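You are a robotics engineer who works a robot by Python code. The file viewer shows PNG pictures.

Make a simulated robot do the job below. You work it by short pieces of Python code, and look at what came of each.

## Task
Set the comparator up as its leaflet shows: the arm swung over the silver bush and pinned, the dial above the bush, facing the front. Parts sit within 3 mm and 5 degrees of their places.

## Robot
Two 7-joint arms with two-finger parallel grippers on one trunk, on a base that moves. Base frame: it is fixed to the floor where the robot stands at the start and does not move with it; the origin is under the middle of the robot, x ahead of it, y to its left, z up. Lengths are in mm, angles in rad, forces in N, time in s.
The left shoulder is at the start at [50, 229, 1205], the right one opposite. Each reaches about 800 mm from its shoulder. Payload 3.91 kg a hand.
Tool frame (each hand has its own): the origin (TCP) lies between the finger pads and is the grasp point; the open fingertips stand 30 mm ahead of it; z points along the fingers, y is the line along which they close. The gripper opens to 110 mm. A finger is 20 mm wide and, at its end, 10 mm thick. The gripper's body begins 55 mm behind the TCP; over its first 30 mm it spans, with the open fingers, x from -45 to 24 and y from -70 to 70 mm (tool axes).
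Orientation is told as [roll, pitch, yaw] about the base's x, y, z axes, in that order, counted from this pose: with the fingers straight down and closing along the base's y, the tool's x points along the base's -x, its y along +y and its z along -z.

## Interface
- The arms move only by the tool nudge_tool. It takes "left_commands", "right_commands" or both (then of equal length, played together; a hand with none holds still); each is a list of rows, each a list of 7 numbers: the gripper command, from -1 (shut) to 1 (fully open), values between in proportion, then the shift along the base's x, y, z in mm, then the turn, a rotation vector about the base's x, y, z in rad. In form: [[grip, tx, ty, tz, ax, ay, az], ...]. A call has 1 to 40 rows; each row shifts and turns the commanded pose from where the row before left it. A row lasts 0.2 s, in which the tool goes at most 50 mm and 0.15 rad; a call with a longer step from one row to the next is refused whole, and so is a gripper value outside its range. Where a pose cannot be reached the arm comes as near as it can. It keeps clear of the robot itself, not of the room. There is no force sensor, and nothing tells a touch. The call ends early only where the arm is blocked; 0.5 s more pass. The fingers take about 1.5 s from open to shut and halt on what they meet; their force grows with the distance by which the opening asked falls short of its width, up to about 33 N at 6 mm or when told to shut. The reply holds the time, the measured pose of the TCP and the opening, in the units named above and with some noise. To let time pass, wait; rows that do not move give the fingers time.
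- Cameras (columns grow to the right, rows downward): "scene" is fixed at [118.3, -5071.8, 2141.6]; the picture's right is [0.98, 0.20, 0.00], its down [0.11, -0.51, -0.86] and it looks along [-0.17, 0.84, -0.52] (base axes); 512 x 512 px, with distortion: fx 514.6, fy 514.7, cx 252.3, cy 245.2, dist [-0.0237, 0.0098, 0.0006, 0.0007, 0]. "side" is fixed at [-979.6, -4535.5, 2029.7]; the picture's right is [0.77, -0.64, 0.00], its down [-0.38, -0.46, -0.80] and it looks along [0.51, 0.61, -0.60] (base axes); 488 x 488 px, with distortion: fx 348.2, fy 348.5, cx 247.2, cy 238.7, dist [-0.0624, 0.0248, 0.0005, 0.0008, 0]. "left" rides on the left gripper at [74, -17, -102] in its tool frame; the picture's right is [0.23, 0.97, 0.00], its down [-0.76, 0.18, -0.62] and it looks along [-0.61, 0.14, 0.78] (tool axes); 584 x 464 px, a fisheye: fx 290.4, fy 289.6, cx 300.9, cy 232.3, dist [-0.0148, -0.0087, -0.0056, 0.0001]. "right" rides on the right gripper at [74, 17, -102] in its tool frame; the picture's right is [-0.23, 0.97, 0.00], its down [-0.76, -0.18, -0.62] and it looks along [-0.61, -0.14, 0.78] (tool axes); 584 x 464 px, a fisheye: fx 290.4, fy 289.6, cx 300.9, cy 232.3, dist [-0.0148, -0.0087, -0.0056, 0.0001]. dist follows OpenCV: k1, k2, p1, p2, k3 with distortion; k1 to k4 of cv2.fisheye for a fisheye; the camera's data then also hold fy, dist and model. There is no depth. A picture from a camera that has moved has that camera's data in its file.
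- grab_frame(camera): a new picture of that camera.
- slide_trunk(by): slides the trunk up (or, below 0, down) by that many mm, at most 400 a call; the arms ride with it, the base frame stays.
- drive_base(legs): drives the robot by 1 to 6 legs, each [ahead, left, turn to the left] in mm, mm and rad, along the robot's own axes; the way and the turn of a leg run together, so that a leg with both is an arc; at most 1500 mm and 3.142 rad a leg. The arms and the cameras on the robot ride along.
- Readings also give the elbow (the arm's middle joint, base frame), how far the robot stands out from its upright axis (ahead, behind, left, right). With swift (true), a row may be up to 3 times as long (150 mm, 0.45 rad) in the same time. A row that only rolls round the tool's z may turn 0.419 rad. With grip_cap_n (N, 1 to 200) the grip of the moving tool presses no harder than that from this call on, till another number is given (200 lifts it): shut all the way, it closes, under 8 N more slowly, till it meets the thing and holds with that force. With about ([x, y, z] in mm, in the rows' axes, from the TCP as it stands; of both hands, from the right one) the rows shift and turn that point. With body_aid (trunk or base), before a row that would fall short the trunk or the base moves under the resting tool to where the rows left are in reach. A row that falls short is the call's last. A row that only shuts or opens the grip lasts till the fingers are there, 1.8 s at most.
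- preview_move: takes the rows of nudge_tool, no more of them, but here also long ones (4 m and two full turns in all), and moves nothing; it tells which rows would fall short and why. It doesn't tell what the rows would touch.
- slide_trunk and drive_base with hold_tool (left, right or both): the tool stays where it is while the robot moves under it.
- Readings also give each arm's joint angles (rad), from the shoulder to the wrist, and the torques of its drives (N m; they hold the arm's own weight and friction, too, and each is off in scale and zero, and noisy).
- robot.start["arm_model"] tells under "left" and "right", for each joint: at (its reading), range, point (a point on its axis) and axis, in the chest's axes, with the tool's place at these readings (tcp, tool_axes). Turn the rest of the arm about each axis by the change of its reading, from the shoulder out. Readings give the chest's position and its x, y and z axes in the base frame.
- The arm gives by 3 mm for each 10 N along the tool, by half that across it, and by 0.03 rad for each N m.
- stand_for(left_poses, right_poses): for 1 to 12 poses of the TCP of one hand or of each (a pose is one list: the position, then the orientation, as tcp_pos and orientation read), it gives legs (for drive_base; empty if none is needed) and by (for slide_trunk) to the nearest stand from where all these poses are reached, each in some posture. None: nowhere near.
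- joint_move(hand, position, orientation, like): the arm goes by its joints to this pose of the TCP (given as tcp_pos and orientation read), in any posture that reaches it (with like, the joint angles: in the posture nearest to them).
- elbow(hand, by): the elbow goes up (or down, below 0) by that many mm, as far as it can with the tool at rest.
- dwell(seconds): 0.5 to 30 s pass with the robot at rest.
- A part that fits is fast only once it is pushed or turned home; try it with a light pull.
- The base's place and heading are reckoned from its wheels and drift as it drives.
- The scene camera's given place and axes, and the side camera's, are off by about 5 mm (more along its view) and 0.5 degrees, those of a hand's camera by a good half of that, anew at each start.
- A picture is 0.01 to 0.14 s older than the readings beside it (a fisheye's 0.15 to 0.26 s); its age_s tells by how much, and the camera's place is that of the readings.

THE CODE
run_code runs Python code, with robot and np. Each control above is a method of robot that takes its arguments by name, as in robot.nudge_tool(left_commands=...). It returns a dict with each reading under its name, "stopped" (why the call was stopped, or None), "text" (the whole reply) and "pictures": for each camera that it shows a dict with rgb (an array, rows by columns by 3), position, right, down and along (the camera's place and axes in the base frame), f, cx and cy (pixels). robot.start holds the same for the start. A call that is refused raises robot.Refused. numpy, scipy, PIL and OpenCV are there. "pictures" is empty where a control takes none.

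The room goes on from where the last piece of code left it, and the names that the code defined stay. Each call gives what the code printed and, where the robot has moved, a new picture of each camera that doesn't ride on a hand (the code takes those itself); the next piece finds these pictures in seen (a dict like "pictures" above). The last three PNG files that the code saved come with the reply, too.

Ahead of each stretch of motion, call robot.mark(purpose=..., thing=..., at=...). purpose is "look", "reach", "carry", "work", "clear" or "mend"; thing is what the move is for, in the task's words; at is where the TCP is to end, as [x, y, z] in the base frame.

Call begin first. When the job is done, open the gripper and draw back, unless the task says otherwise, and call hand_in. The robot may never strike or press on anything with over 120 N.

Request:
begin()

```text
The code runs in /workdir/runs/start0.
time: 0.0
left_tcp_pos: [397.0, 235.8, 1236.6]
left_orientation: [0.001, 0.0, 0.002]
left_opening: 110.1
left_joint angles: [2.012, 0.894, -1.405, 1.799, 1.986, -1.986, 1.021]
left_joint torques: [9.93, -1.97, 5.94, -2.27, -0.01, 0.09, -0.01]
left_elbow: [236.9, 454.8, 1299.1]
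right_tcp_pos: [402.1, -109.9, 1249.8]
right_orientation: [0.0, -0.002, -0.001]
right_opening: 109.9
right_joint angles: [2.211, 0.543, -1.641, 1.67, -0.995, 1.773, -1.972]
right_joint torques: [9.33, -0.85, 6.47, -3.15, 0.04, -0.04, 0.08]
right_elbow: [273.7, -370.2, 1370.5]
trunk travel left (down, up): [-425.0, 78.0]
robot x, y, heading: [2.4, -1.5, -0.001]
stands out: [447.0, 295.0, 524.0, 433.0]
chest position: [0.1, -0.5, 1203.4]
chest axes: [[1.0, 0.0, 0.0], [0.0, 1.0, 0.0], [0.0, 0.0, 1.0]]
at 0 s; pictures: scene, side
```

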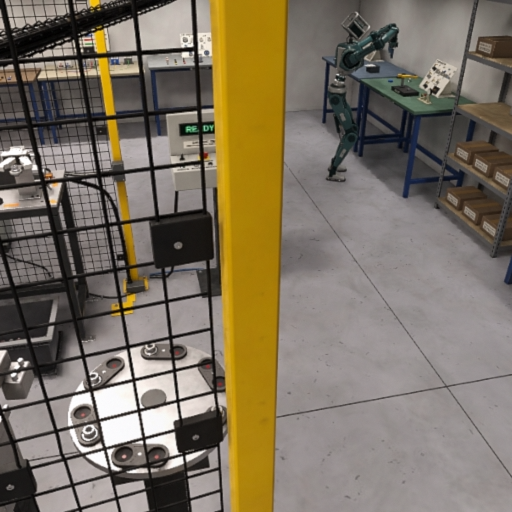

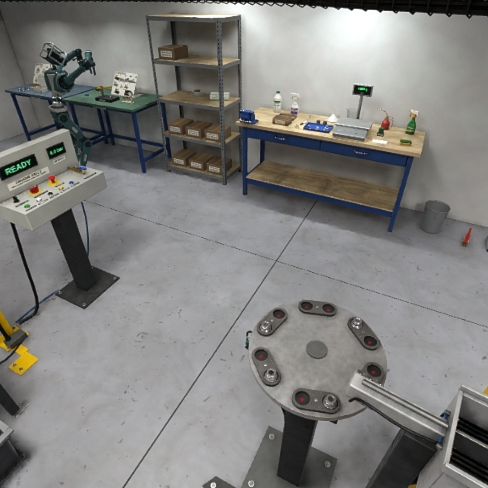

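```python
from PIL import Image
import cv2, json
print(robot.start.keys())
print(robot.start['arm_model'])
P={}
for c in ['left','right']:
    r=robot.grab_frame(camera=c)
    p=r['pictures'][c]; P[c]=p
    print({k:v for k,v in p.items() if k!='rgb'})
    Image.fromarray(p['rgb']).resize((1168,928),Image.LANCZOS).save(f'{c}.png')
s=robot.start['pictures']['scene']['rgb']
Image.fromarray(s[0:200,312:512]).resize((1000,1000),Image.LANCZOS).save('sc.png')
```

```text
dict_keys(['stopped', 'text', 'time', 'left_tcp_pos', 'left_orientation', 'left_opening', 'left_joint angles', 'left_joint torques', 'left_elbow', 'right_tcp_pos', 'right_orientation', 'right_opening', 'right_joint angles', 'right_joint torques', 'right_elbow', 'trunk travel left (down, up)', 'robot x, y, heading', 'stands out', 'chest position', 'chest axes', 'pictures', 'arm_model'])
{'left': {'at': [2.01184, 0.89308, -1.40412, 1.79909, 1.98618, -1.98706, 1.02067], 'range': [[-1.15192, 2.96706], [-0.40143, 2.56563], [-2.56563, 2.56563], [0.03491, 2.51327], [-2.86234, 2.86234], [-2.00713, 2.00713], [-3.00197, 3.00197]], 'point': [[50.0, 164.6, 0.0], [50.0, 229.0, 0.0], [102.7, 301.4, 24.9], [238.2, 458.1, 92.5], [298.1, 395.8, 138.8], [395.9, 236.9, 221.4], [395.9, 236.9, 166.4]], 'axis': [[0.0, -1.0, 0.0], [-0.4269, 0.0, 0.9043], [-0.567, -0.779, -0.2676], [0.5378, -0.104, -0.8366], [-0.4794, 0.7786, -0.4049], [-0.8516, -0.5242, 0.0002], [-0.0002, 0.0006, 1.0]], 'slides': [False, False, False, False, False, False, False], 'tcp': [396.0, 236.8, 31.4], 'tool_axes': [[-1.0, -0.0017, -0.0002], [-0.0017, 1.0, -0.0006], [0.0002, -0.0006, -1.0]]}, 'right': {'at': [2.21151, 0.54367, -1.63974, 1.66976, -0.99449, 1.77291, -1.97292], 'range': [[-1.15192, 2.96706], [-0.40143, 2.56563], [-2.56563, 2.56563], [0.03491, 2.51327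], [-2.86234, 2.86234], [-2.00713, 2.00713], [-3.00197, 3.00197]], 'point': [[50.0, -164.6, 0.0], [50.0, -229.0, 0.0], [113.8, -277.1, 47.6], [271.8, -372.3, 163.7], [323.3, -294.4, 193.7], [401.8, -110.6, 234.8], [401.8, -110.6, 179.8]], 'axis': [[0.0, -1.0, 0.0], [0.5977, 0.0, -0.8017], [0.6861, -0.5172, 0.5116], [-0.5678, 0.059, 0.8211], [0.3848, 0.9007, 0.2014], [-0.9196, 0.3929, -0.0003], [0.0006, 0.0005, -1.0]], 'slides': [False, False, False, False, False, False, False], 'tcp': [401.9, -110.5, 44.8], 'tool_axes': [[-1.0, 0.0017, -0.0006], [0.0017, 1.0, 0.0005], [0.0006, 0.0005, -1.0]]}}
{'position': array([ 320.9,  218.1, 1338.5]), 'right': array([-2.297e-01,  9.733e-01, -9.000e-04]), 'down': array([0.7613, 0.1803, 0.6229]), 'along': array([ 0.6064,  0.1424, -0.7823]), 'f': 290.4, 'cx': 300.9, 'cy': 232.3, 'fy': 289.6, 'dist': array([-0.0148, -0.0087, -0.0056,  0.0001]), 'model': 'fisheye', 'age_s': 0.222}
{'position': array([ 328.3,  -93.4, 1353.4]), 'right': array([ 2.292e-01,  9.734e-01, -1.000e-04]), 'down': array([ 0.7599, -0.1789,  0.625 ]), 'along': array([ 0.6083, -0.1434, -0.7807]), 'f': 290.4, 'cx': 300.9, 'cy': 232.3, 'fy': 289.6, 'dist': array([-0.0148, -0.0087, -0.0056,  0.0001]), 'model': 'fisheye', 'age_s': 0.173}
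at 0 s; pictures: left.png, right.png, sc.png
```

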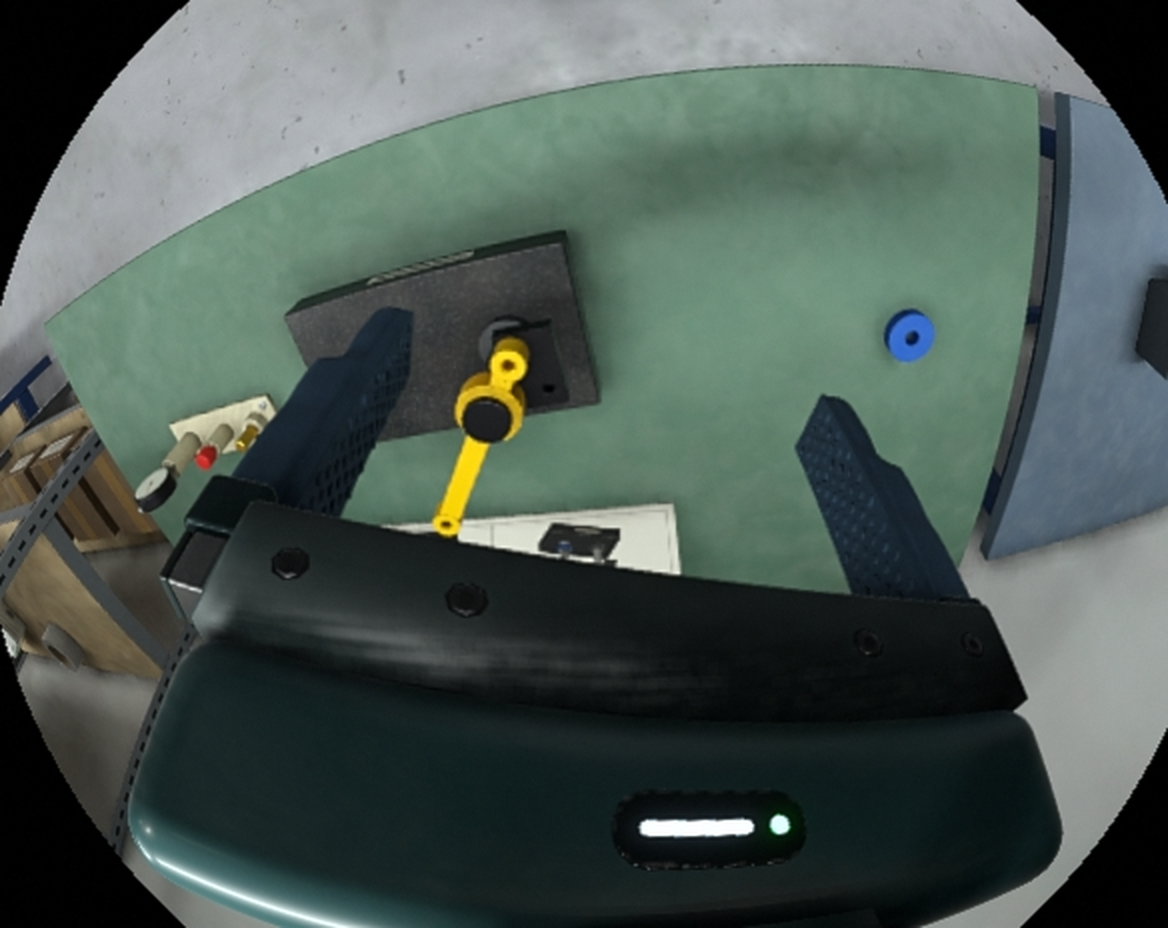

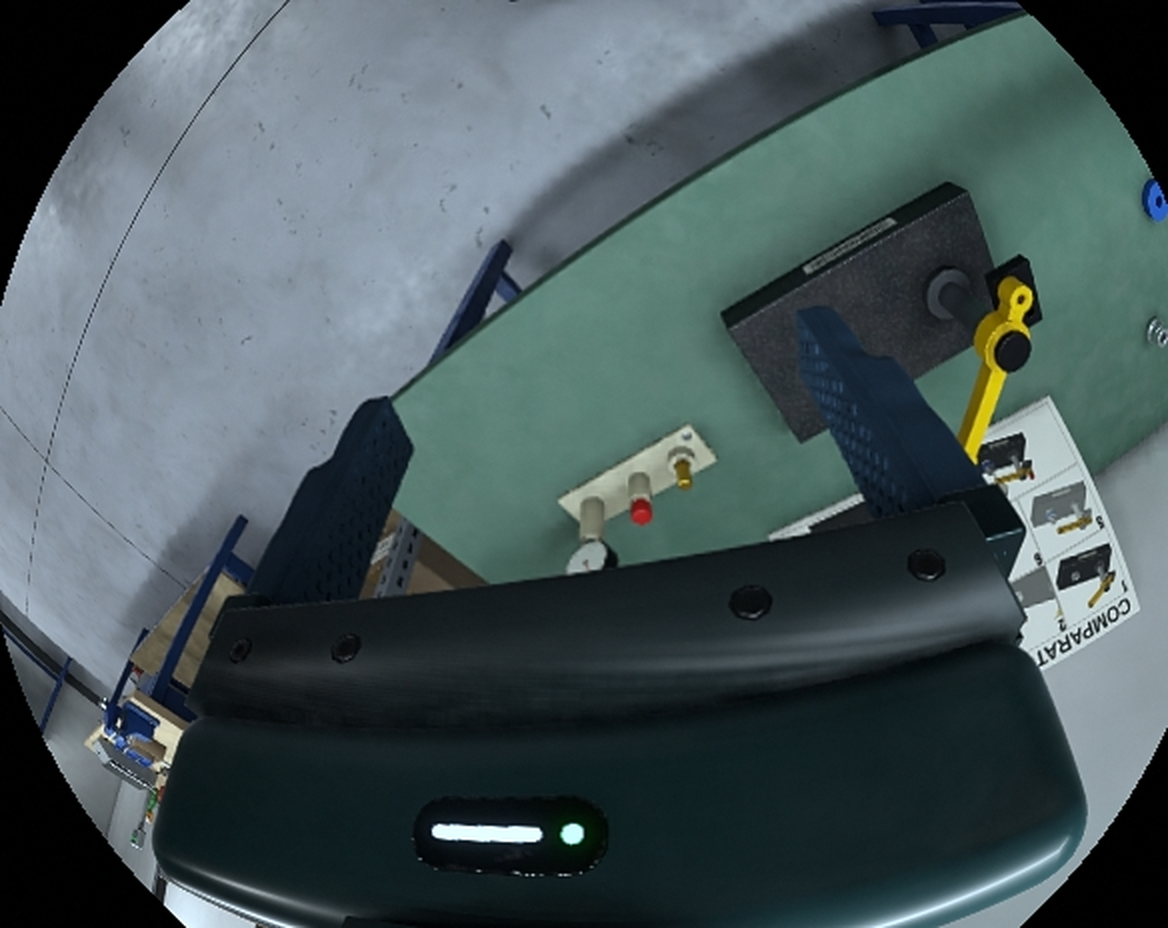

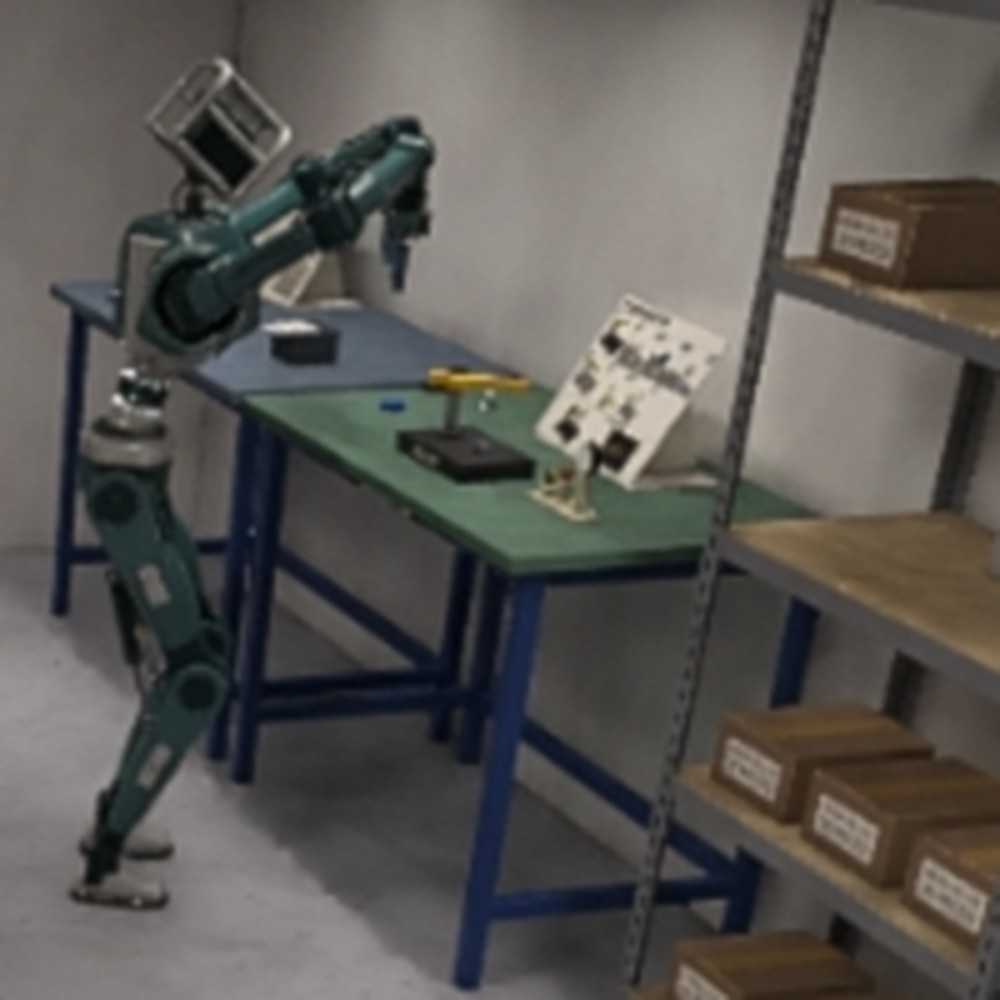

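```python
from scipy.spatial.transform import Rotation as Rot
from scipy.optimize import least_squares
np.set_printoptions(precision=1,suppress=True,linewidth=150)
def Rc(p):
    M=np.array([p['right'],p['down'],p['along']],float)
    u,s,vt=np.linalg.svd(M); return u@vt
def proj(p,X):
    X=np.atleast_2d(np.array(X,float)); q=(X-np.array(p['position']))@Rc(p).T
    d=p['dist']
    if p.get('model')=='fisheye':
        r=np.hypot(q[:,0],q[:,1]); th=np.arctan2(r,q[:,2])
        td=th*(1+d[0]*th**2+d[1]*th**4+d[2]*th**6+d[3]*th**8)
        s=td/np.maximum(r,1e-9)
        return np.stack([p['f']*q[:,0]*s+p['cx'],p['fy']*q[:,1]*s+p['cy']],1)
    x=q[:,0]/q[:,2];y=q[:,1]/q[:,2];r2=x*x+y*y
    k=1+d[0]*r2+d[1]*r2**2+d[4]*r2**3
    xd=x*k+2*d[2]*x*y+d[3]*(r2+2*x*x); yd=y*k+d[2]*(r2+2*y*y)+2*d[3]*x*y
    return np.stack([p['f']*xd+p['cx'],p['fy']*yd+p['cy']],1)
def ray(p,uv):
    x=(uv[0]-p['cx'])/p['f'];y=(uv[1]-p['cy'])/p['fy'];d=p['dist']
    if p.get('model')=='fisheye':
        td=np.hypot(x,y);th=td
        for i in range(30): th=td/(1+d[0]*th**2+d[1]*th**4+d[2]*th**6+d[3]*th**8)
        v=np.array([x/td*np.sin(th),y/td*np.sin(th),np.cos(th)])
    else:
        q=cv2.undistortPoints(np.array([[[x,y]]],float),np.eye(3),np.array(d,float))[0,0]
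        v=np.array([q[0],q[1],1]);v/=np.linalg.norm(v)
    return Rc(p).T@v
def onz(p,uv,z):
    v=ray(p,uv);o=np.array(p['position']);return o+v*(z-o[2])/v[2]
def tri(obs):
    A=np.zeros((3,3));b=np.zeros(3)
    for p,uv in obs:
        v=ray(p,uv);M=np.eye(3)-np.outer(v,v);A+=M;b+=M@np.array(p['position'])
    X=np.linalg.solve(A,b)
    return X,[np.round(proj(p,X)[0]-np.array(uv),1) for p,uv in obs]
h=lambda u,v:((u-0.5)/2,(v-0.5)/2)
L,R_=P['left'],P['right']
for n,a,b in [('colcap',(487,420),(1013,351)),('tailhole',(509,365),(1017,299)),('blue',(911,338),(1158,201)),('plate FR',(286,316),(723,326)),('plate FL',(565,243),(966,192)),('red',(205,458),(641,513)),('brass',(243,445),(685,481)),('rack',(266,395),(695,425)),('leaf BL',(674,504),(1049,396))]:
    print(n,*tri([(L,h(*a)),(R_,h(*b))]))
S=robot.start['pictures']['scene']
for n,uv in [('TL',(625,293)),('TR',(728,340)),('BR',(630,490)),('BL',(537,435))]:
    u=(312+(uv[0]-2)/5,(uv[1]-2)/5); v=ray(S,u);o=np.array(S['position'])
    print(n,[np.round(o+v*(y-o[1])/v[1]) for y in (-150,100,300)])
```

```text
colcap [ 560.2  190.7 1004.2] [array([-0.1,  0.6]), array([-0.1, -0.5])]
tailhole [520.7 199.1 990.6] [array([-0.1,  0.6]), array([-0.1, -0.5])]
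blue [466.1 571.4 855.4] [array([-0.2,  0.9]), array([-0.1, -0.8])]
plate FR [574.  -35.6 867.6] [array([ 0.1, -1.2]), array([0.3, 1.2])]
plate FL [463.  219.6 873.2] [array([-0.1,  0.6]), array([-0.1, -0.5])]
red [ 757.1 -151.5  898.7] [array([ 0. , -0.1]), array([0. , 0.1])]
brass [735.6 -98.7 885.5] [array([ 0.1, -0.4]), array([0.1, 0.5])]
rack [687.1 -77.5 852.8] [array([-0. ,  0.3]), array([-0.1, -0.3])]
leaf BL [745.8 403.6 841.4] [array([-0.1,  0.7]), array([-0.2, -0.7])]
TL [array([ 748., -150., 1222.]), array([ 780.,  100., 1176.]), array([ 806.,  300., 1138.])]
TR [array([ 935., -150., 1151.]), array([ 976.,  100., 1101.]), array([1010.,  300., 1061.])]
BR [array([ 817., -150.,  881.]), array([852., 100., 817.]), array([880., 300., 765.])]
BL [array([ 639., -150.,  970.]), array([665., 100., 910.]), array([686., 300., 863.])]
at 0 s; pictures: none, as the robot has not moved
```

```python
sc=lambda u,v:(312+(u-2)/5,(v-2)/5)
print('TL',*tri([(R_,h(1139,612)),(S,sc(625,293))]))
print('BL',*tri([(R_,h(1049,396)),(S,sc(537,435))]))
print('BR',onz(R_,h(768,537),842))
print('silver',onz(R_,h(1157,332),855))
def rect(p,target,fov=40,n=900,up=(1,0,0)):
    o=np.array(p['position']);z=np.array(target,float)-o;z/=np.linalg.norm(z)
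    x=np.cross(z,np.array(up,float));x/=np.linalg.norm(x);y=np.cross(z,x)
    f=n/2/np.tan(np.radians(fov/2));g=(np.arange(n)-(n-1)/2)/f
    U,V=np.meshgrid(g,g);D=z+U[...,None]*x+V[...,None]*y
    uv=proj(p,o+D.reshape(-1,3)*100).reshape(n,n,2).astype(np.float32)
    im=cv2.remap(p['rgb'],uv[...,0],uv[...,1],cv2.INTER_CUBIC)
    q=dict(position=o,right=x,down=y,along=z,f=f,fy=f,cx=(n-1)/2,cy=(n-1)/2,dist=np.zeros(5),rgb=im)
    return q
def save(im,name): Image.fromarray(im).save(name)
save(rect(R_,(820,320,980),40,up=(0,0,1))['rgb'],'a.png')
save(rect(L,(560,190,950),45)['rgb'],'b.png')
save(rect(R_,(560,190,950),45,up=(0,0,1))['rgb'],'c.png')
```

```text
TL [ 818.7  380.9 1133.2] [array([-1.7, -3.9]), array([ 0.5, -1.1])]
BL [708.1 372.8 859.1] [array([-2.2, -7.7]), array([ 1.7, -1.3])]
BR [893.2  -4.9 842. ]
silver [662.4 613.9 855. ]
at 0 s; pictures: a.png, b.png, c.png
```

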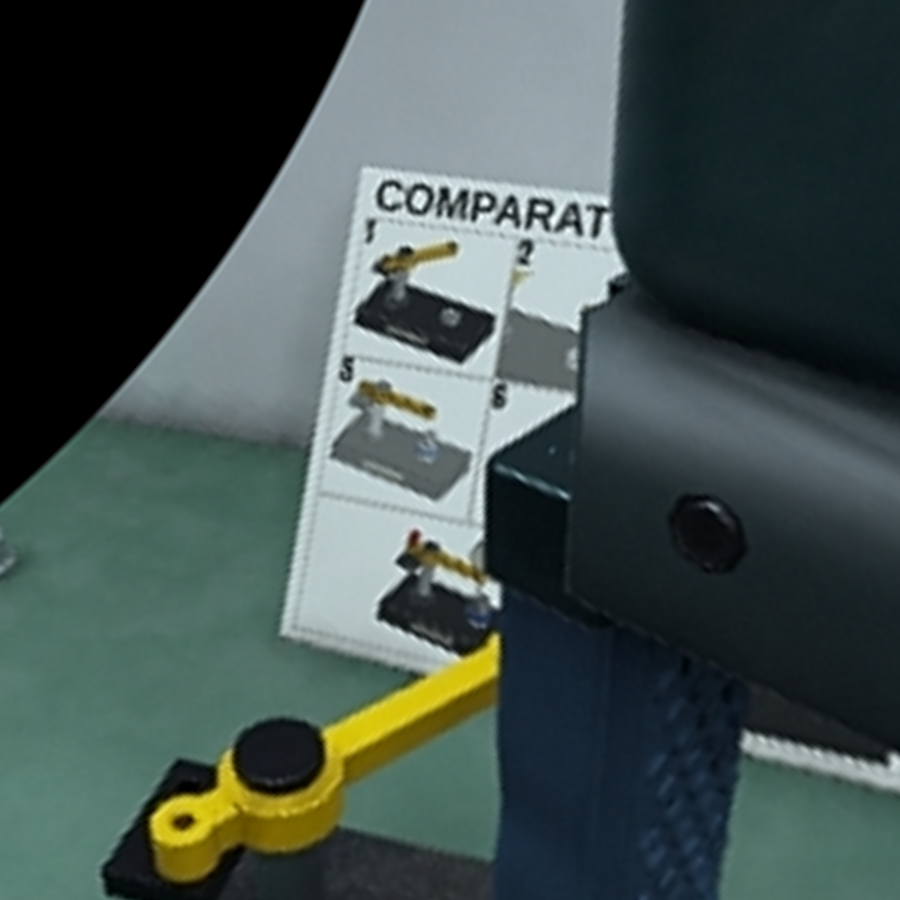

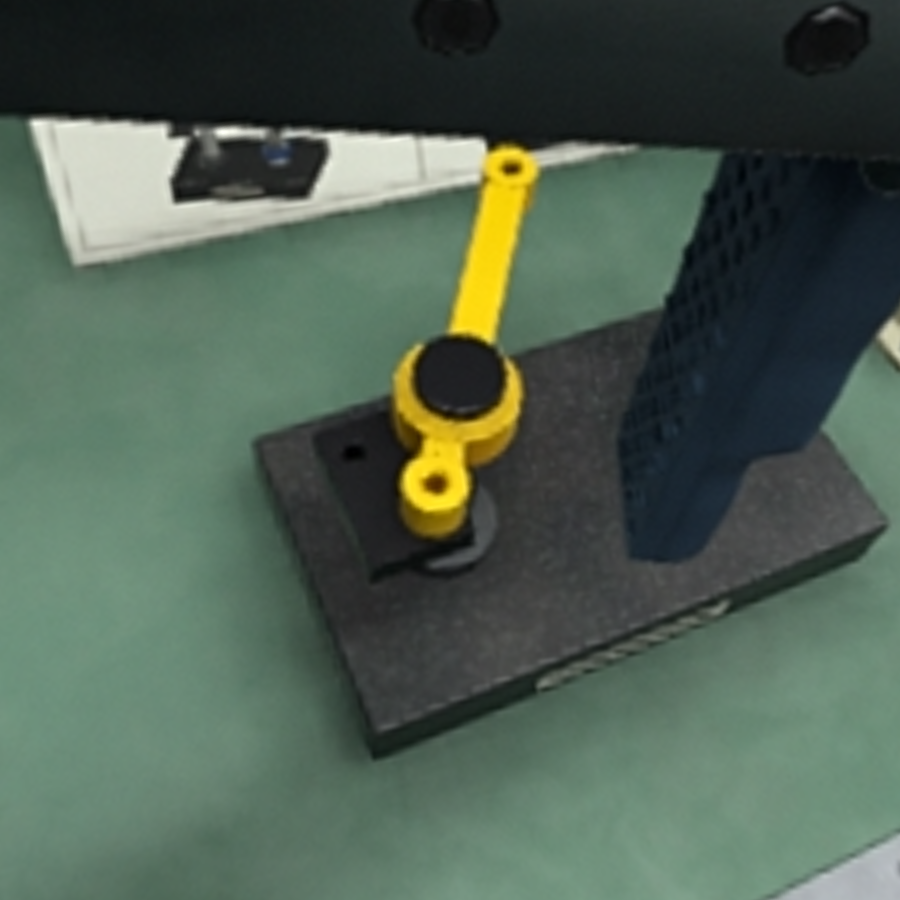

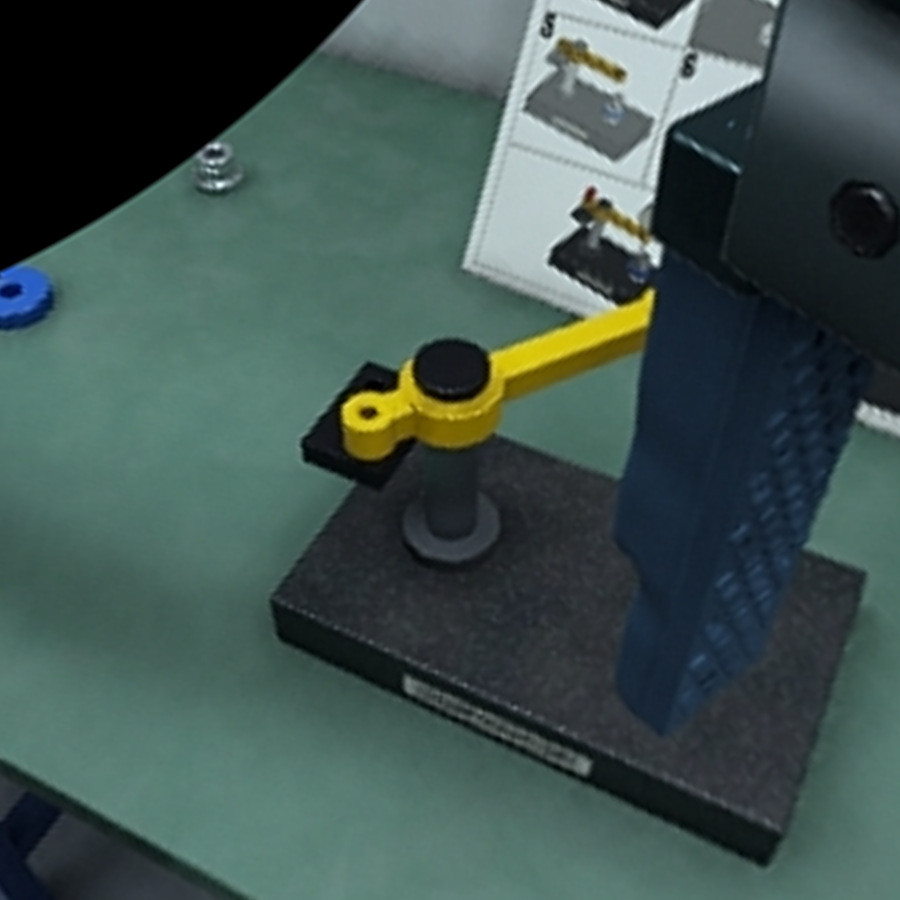

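```python
R0=np.diag([-1.,1,-1])
def RT(rpy): return Rot.from_euler('xyz',rpy).as_matrix()@R0
def RPY(R): return Rot.from_matrix(R@R0).as_euler('xyz')
def ori(yaw,pitch=0,roll=0): return RT(np.radians([roll,pitch,yaw]))
last=robot.start
CMD={s:[np.array(last[s+'_tcp_pos'],float),RT(last[s+'_orientation']),1.0] for s in('left','right')}
def meas(s,r=None):
    r=r or last
    return np.array(r[s+'_tcp_pos'],float),RT(r[s+'_orientation'])
def g_of(mm): return float(np.clip(mm/55-1,-1,1))
def plan(s,wps,v=40,w=0.12,ease=True,n=None):
    """wps: list of (pos,R,grip). Smooth rows through them."""
    p0,Ra,g0=CMD[s]; pts=[(p0,Ra,g0)]
    for p,R,g in wps:
        pts.append((pts[-1][0] if p is None else np.array(p,float),pts[-1][1] if R is None else R,pts[-1][2] if g is None else g))
    seg=[max(np.linalg.norm(b[0]-a[0])/v,Rot.from_matrix(b[1]@a[1].T).magnitude()/w,1e-3) for a,b in zip(pts,pts[1:])]
    T=np.r_[0,np.cumsum(seg)]
    N=n or max(1,int(np.ceil(T[-1]))+(2 if ease and T[-1]>1.5 else 0))
    wt=np.ones(N)
    if ease and N>=4: wt[0]=wt[-1]=0.35; wt[1]=wt[-2]=0.8 if N>4 else 1
    ts=np.cumsum(wt)/wt.sum()*T[-1]
    rows=[];pp,RR=p0,Ra
    for t in ts:
        i=min(np.searchsorted(T,t-1e-9)-1,len(seg)-1);i=max(i,0);u=(t-T[i])/seg[i];a,b=pts[i],pts[i+1]
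        p=a[0]+u*(b[0]-a[0]);R=Rot.from_rotvec(u*Rot.from_matrix(b[1]@a[1].T).as_rotvec()).as_matrix()@a[1]
        rows.append([float(b[2])]+[float(x) for x in p-pp]+[float(x) for x in Rot.from_matrix(R@RR.T).as_rotvec()]);pp,RR=p,R
    return rows
def apply(s,rows):
    for r in rows:
        CMD[s][0]=CMD[s][0]+np.array(r[1:4]);CMD[s][1]=Rot.from_rotvec(r[4:7]).as_matrix()@CMD[s][1];CMD[s][2]=r[0]
def status(r,sides=('left','right')):
    print('t',r['time'],'stopped',r['stopped'])
    for s in sides:
        p,R=meas(s,r)
        print(s,'pos',p,'rpy',np.degrees(RPY(R)),'open',r[s+'_opening'],'| err',p-CMD[s][0],np.degrees(Rot.from_matrix(R@CMD[s][1].T).as_rotvec()))
        print('   q',np.round(r[s+'_joint angles'],2).tolist(),'tq',r[s+'_joint torques'],'elbow',r[s+'_elbow'])
def run(left=None,right=None,**kw):
    global last
    a={}
    if left and right:
        n=max(len(left),len(right))
        left=left+[[left[-1][0]]+[0]*6]*(n-len(left));right=right+[[right[-1][0]]+[0]*6]*(n-len(right))
    if left:a['left_commands']=left
    if right:a['right_commands']=right
    r=robot.nudge_tool(**a,**kw);last=r
    if left:apply('left',left)
    if right:apply('right',right)
    status(r,[s for s,x in(('left',left),('right',right)) if x])
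    if r['stopped']:print(r['text'])
    return r
def prev(left=None,right=None):
    a={}
    if left:a['left_commands']=left
    if right:a['right_commands']=right
    print(robot.preview_move(**a)['text'])
PICS={}
def grab(c,name):
    global last
    r=robot.grab_frame(camera=c);p=r['pictures'][c];p['tcp']=meas(c,r) if c in('left','right') else None;PICS[name]=p;last=r
    return p
def big(p,name,k=2): Image.fromarray(p['rgb']).resize((p['rgb'].shape[1]*k,p['rgb'].shape[0]*k),Image.LANCZOS).save(name)
PICS['L0']=L;PICS['R0']=R_
rows=plan('left',[((735,172,1125),ori(11,-51),1)])
print(len(rows));prev(left=rows)
```

```text
12
every row is in reach
at 0 s; pictures: scene, side
```

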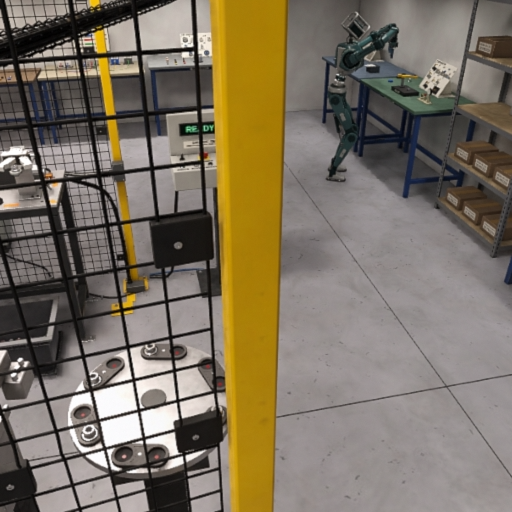

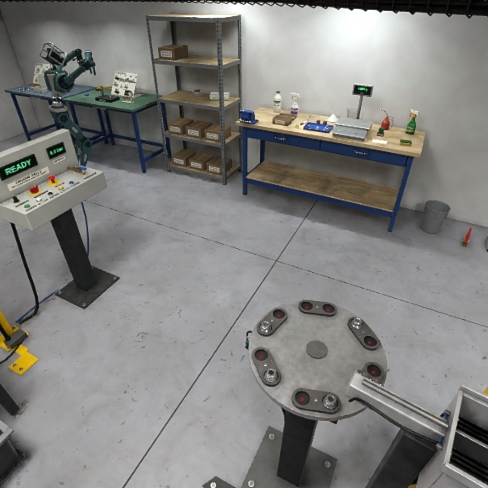

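```python
robot.mark(purpose='look',thing='leaflet',at=[735,172,1125])
run(left=rows)
p=grab('left','L1');big(p,'a.png')
save(rect(p,(872,219,991),85,n=1400,up=(0,0,1))['rgb'],'b.png')
```

```text
t 2.8 stopped None
left pos [ 736.   173.5 1125. ] rpy [  0.2 -51.1  10.8] open 110.1 | err [1.  1.5 0. ] [ 0.2 -0.1 -0.1]
   q [1.71, 0.36, -1.71, 1.05, 0.96, -1.04, 1.09] tq [16.32, 0.45, 6.15, -0.99, -0.67, 0.54, 0.04] elbow [344.8, 320.1, 1245.0]
Traceback (most recent call last):
  File "code5", line 4, in <module>
    p=grab('left','L1');big(p,'a.png')
  File "code4", line 60, in grab
    r=robot.grab_frame(camera=c);p=r['pictures'][c];p['tcp']=meas(c,r) if c in('left','right') else None;PICS[name]=p;last=r
                                                             ~~~~^^^^^
  File "code4", line 10, in meas
    return np.array(r[s+'_tcp_pos'],float),RT(r[s+'_orientation'])
                    ~^^^^^^^^^^^^^^
KeyError: 'left_tcp_pos'
at 3 s; pictures: scene, side
```

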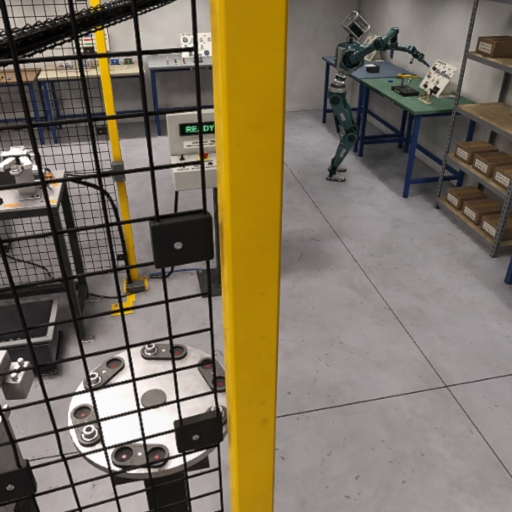

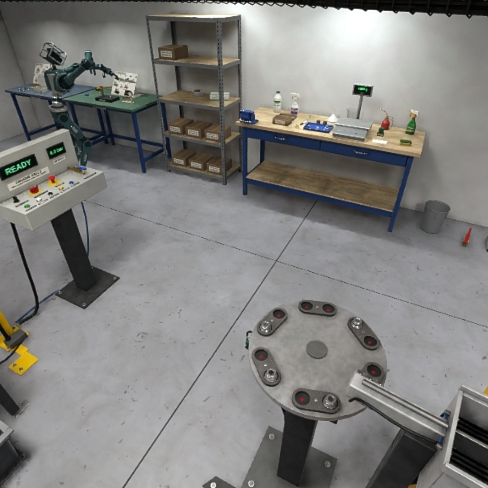

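```python
def grab(c,name,n=6):
    ps=[robot.grab_frame(camera=c)['pictures'][c] for i in range(n)]
    p=dict(ps[-1])
    p['rgb']=np.clip(np.mean([q['rgb'].astype(float) for q in ps],0)+0.5,0,255).astype(np.uint8)
    for k in('position','right','down','along'):p[k]=np.mean([q[k] for q in ps],0)
    p['spread']=np.std([q['position'] for q in ps],0)
    p['cam']=c
    PICS[name]=p
    return p
print(robot.grab_frame(camera='left')['text'])
p=grab('left','L1');big(p,'a.png');print(p['position'],p['spread'])
save(rect(p,(872,219,991),85,n=1400,up=(0,0,1))['rgb'],'b.png')
```

```text
taken
[ 615.6  130.6 1131.4] [0. 0. 0.]
at 3 s; pictures: a.png, b.png
```

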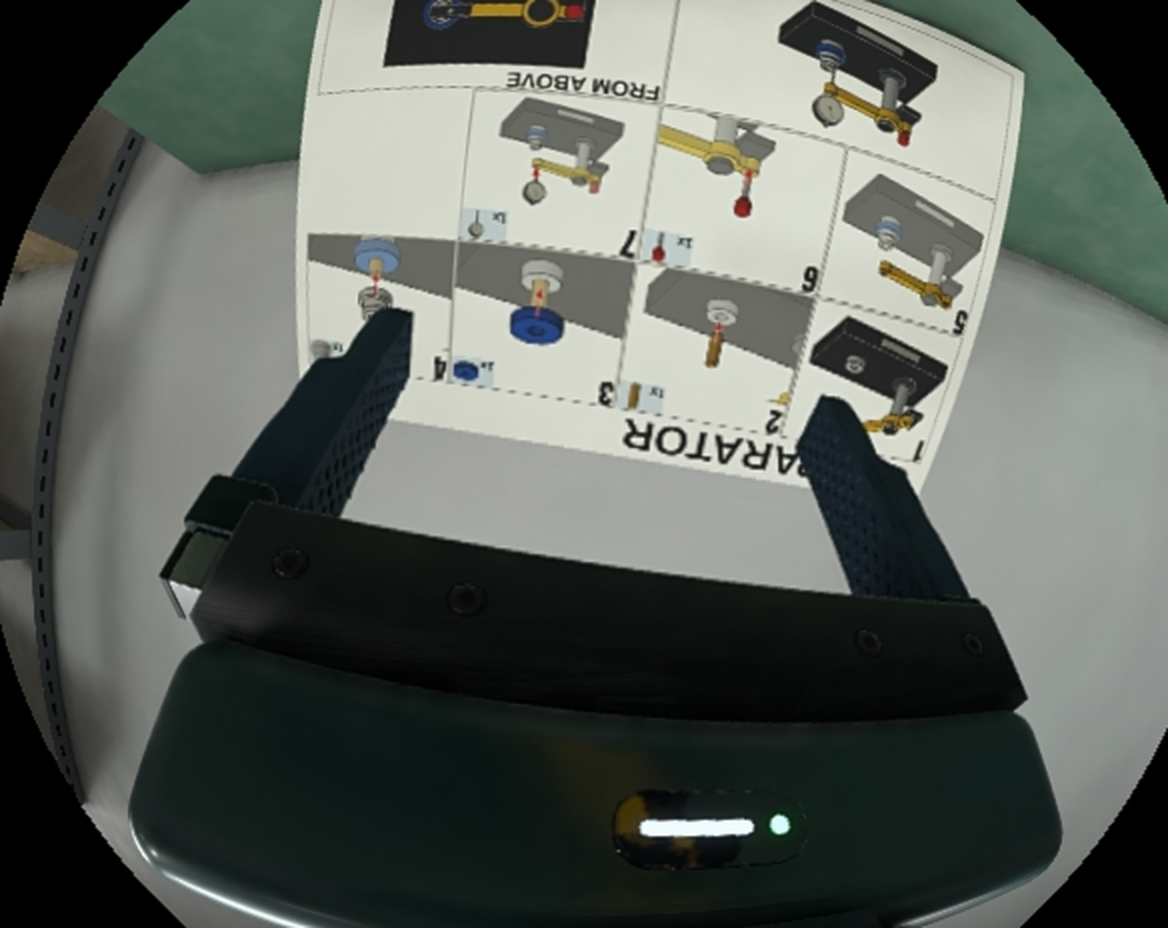

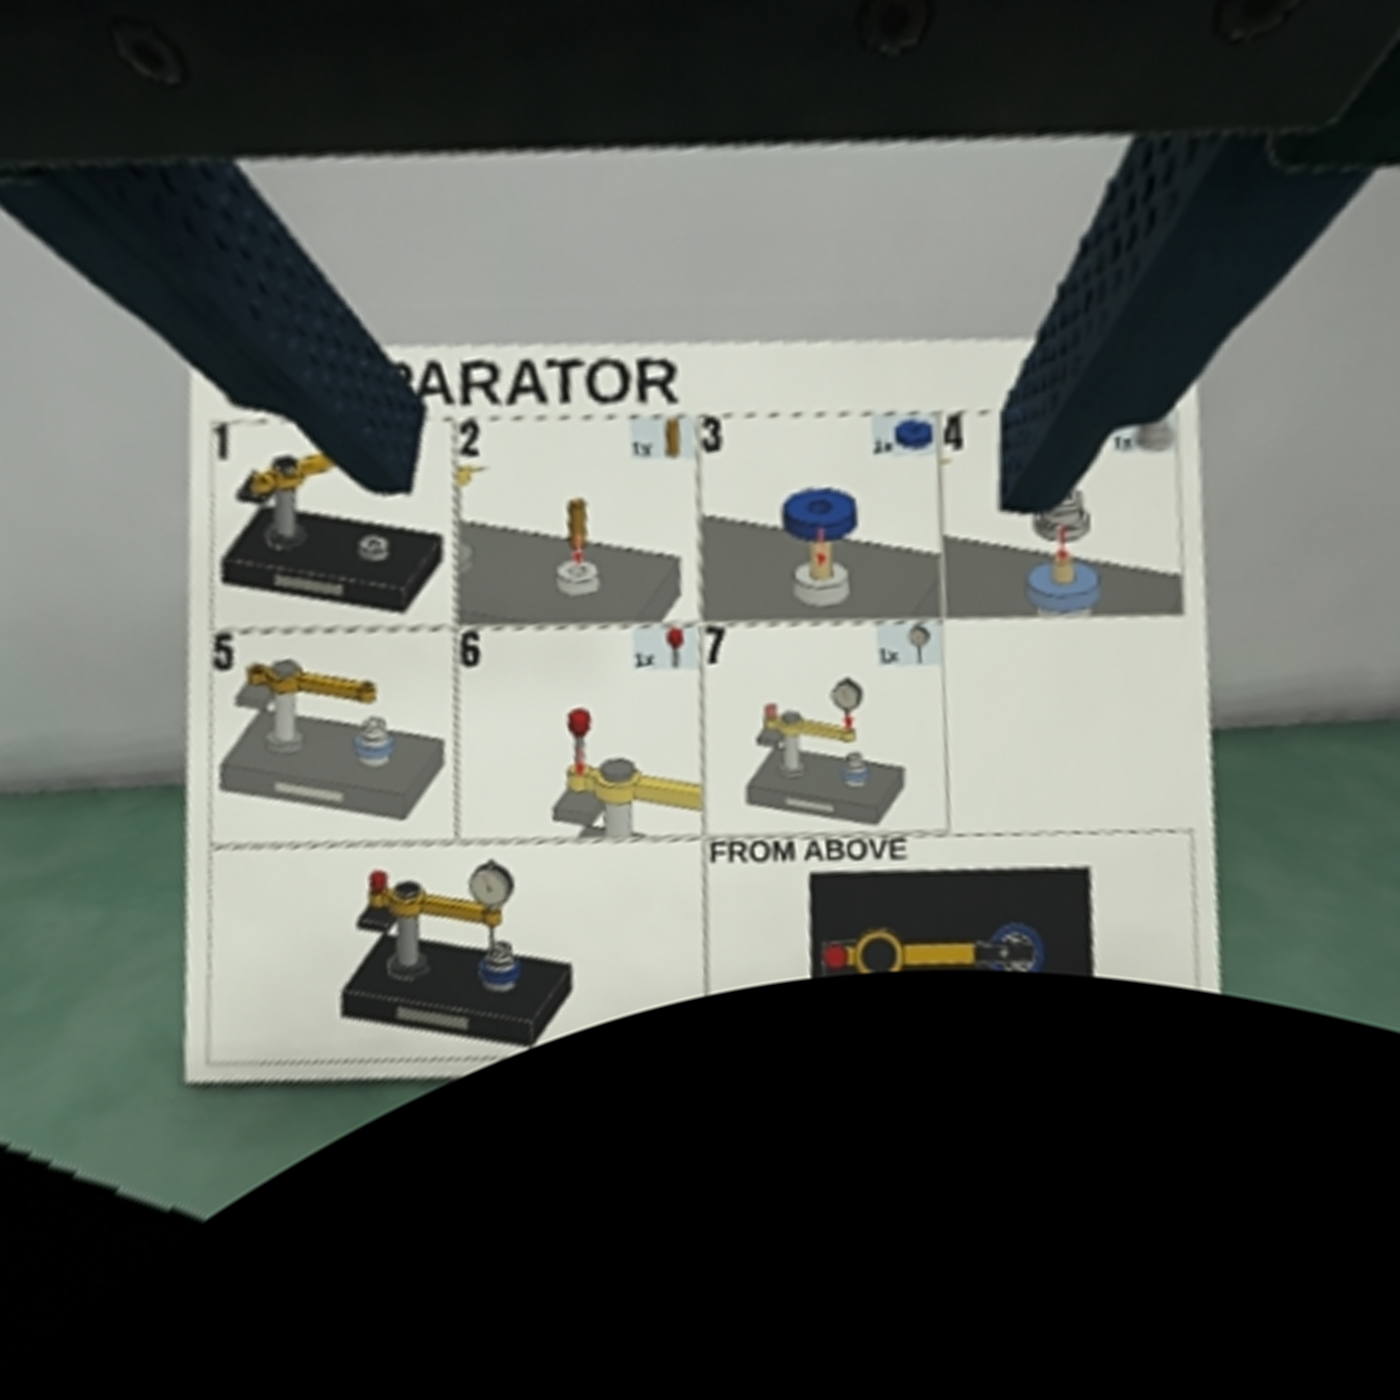

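```python
Q=rect(p,(872,219,991),85,n=1400,up=(0,0,1))
def zoom(p,Q,uv,fov,n=800,up=(0,0,1)):
    return rect(p,np.array(Q['position'])+ray(Q,uv)*300,fov,n,up)
ims=[zoom(p,Q,uv,f,600)['rgb'] for uv,f in [((330,530),18),((580,530),18),((820,520),18),((1060,520),18),((330,740),18),((580,740),18)]]
save(np.vstack([np.hstack(ims[:3]),np.hstack(ims[3:])]),'a.png')
ims=[zoom(p,Q,uv,f,700)['rgb'] for uv,f in [((830,740),16),((460,950),17),((950,930),20)]]
save(np.hstack(ims),'b.png')
```

```text
at 3 s; pictures: a.png
```

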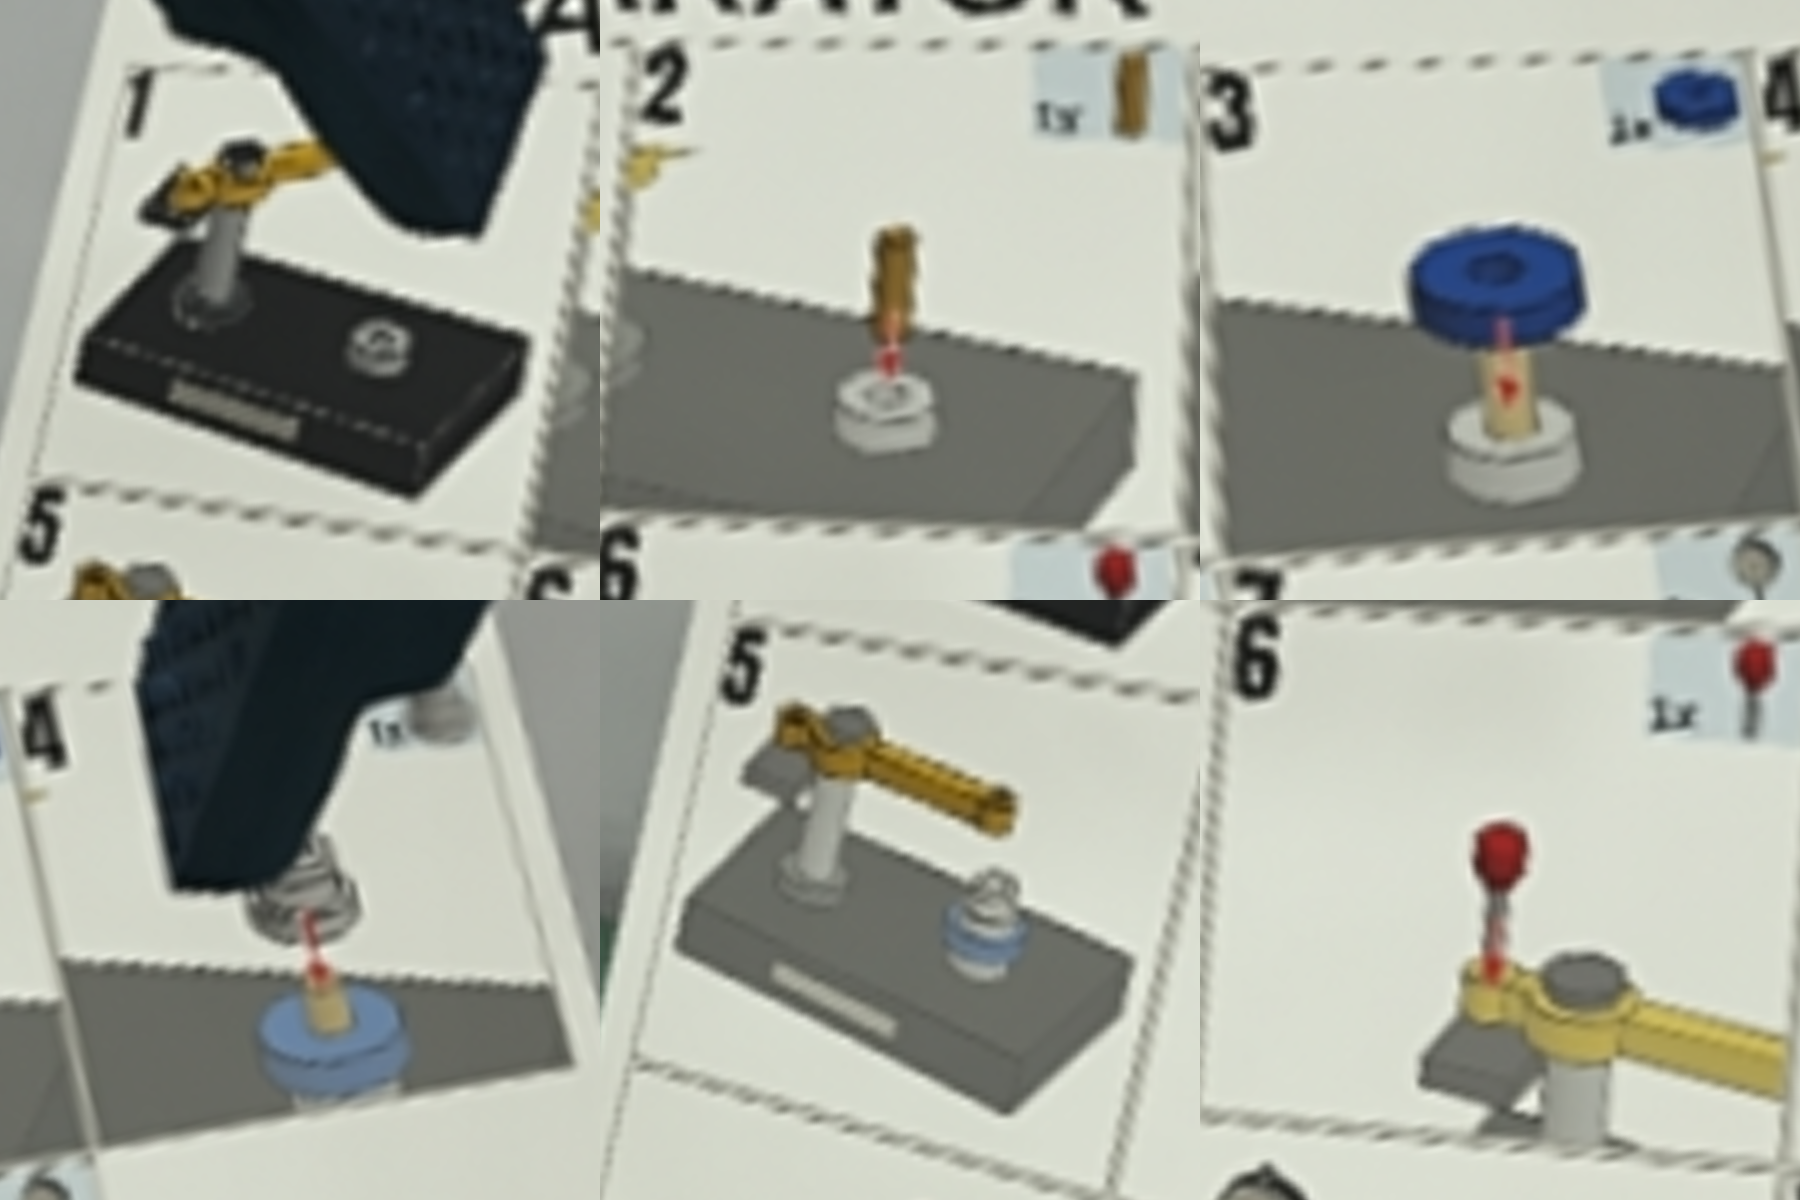

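View /workdir/runs/start0/b.png

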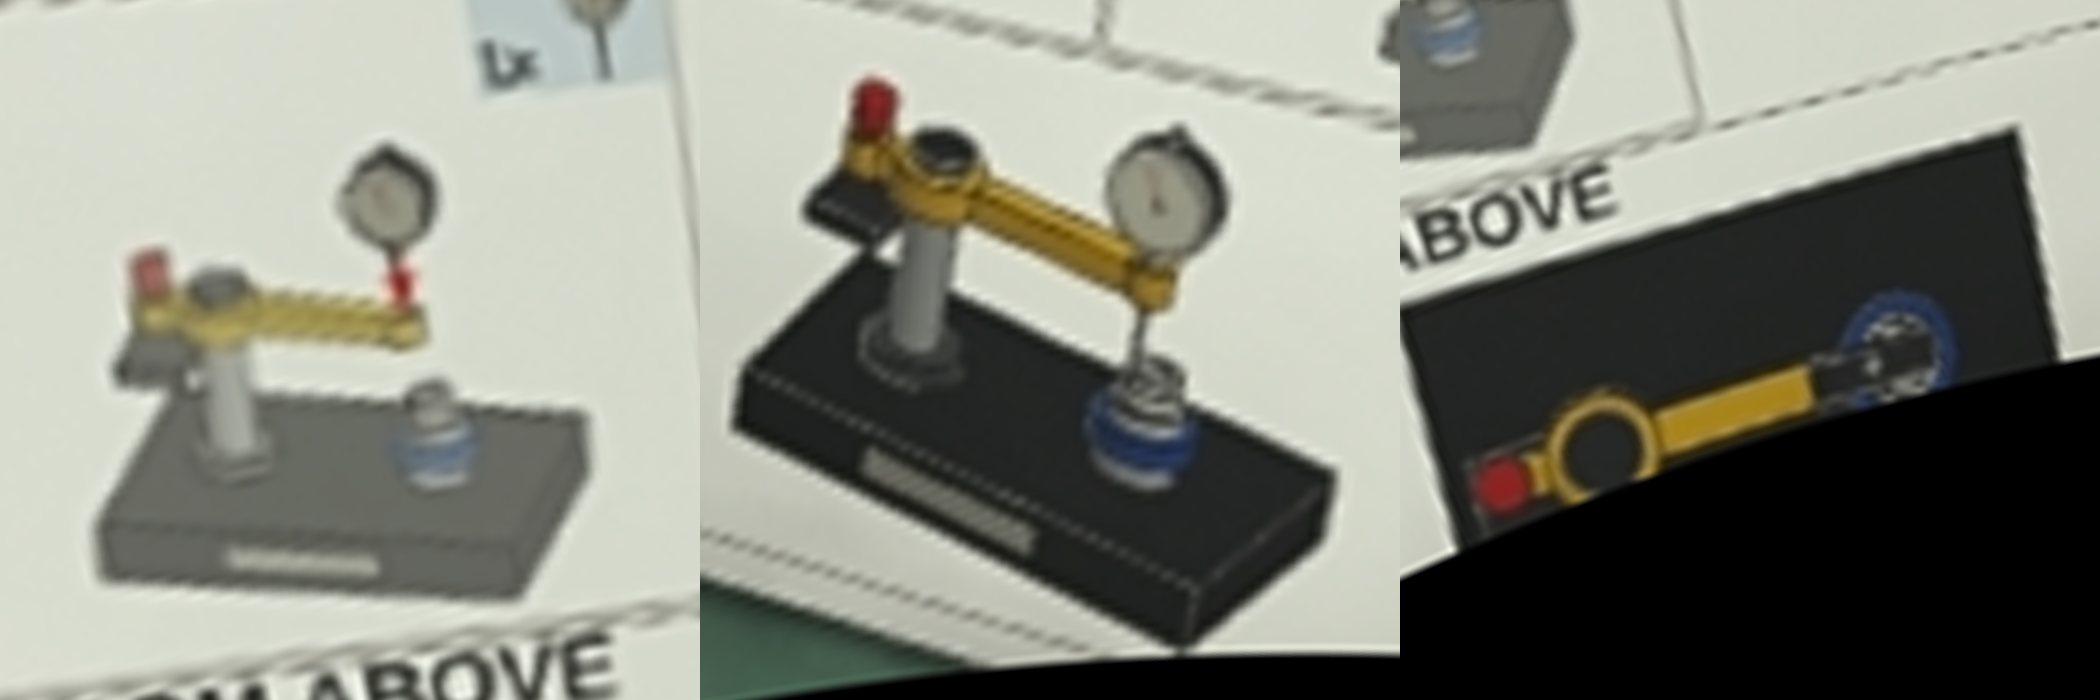

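```python
p=grab('right','R0b')
save(rect(p,(750,-150,880),26,up=(0,0,1))['rgb'],'a.png')
save(rect(L,(750,-150,890),26,up=(0,0,1))['rgb'],'c.png')
save(np.hstack([rect(L,(466,571,850),12,600,up=(0,0,1))['rgb'],rect(p,(662,614,855),10,600,up=(0,0,1))['rgb']]),'d.png')
```

```text
at 3 s; pictures: a.png, c.png, d.png
```

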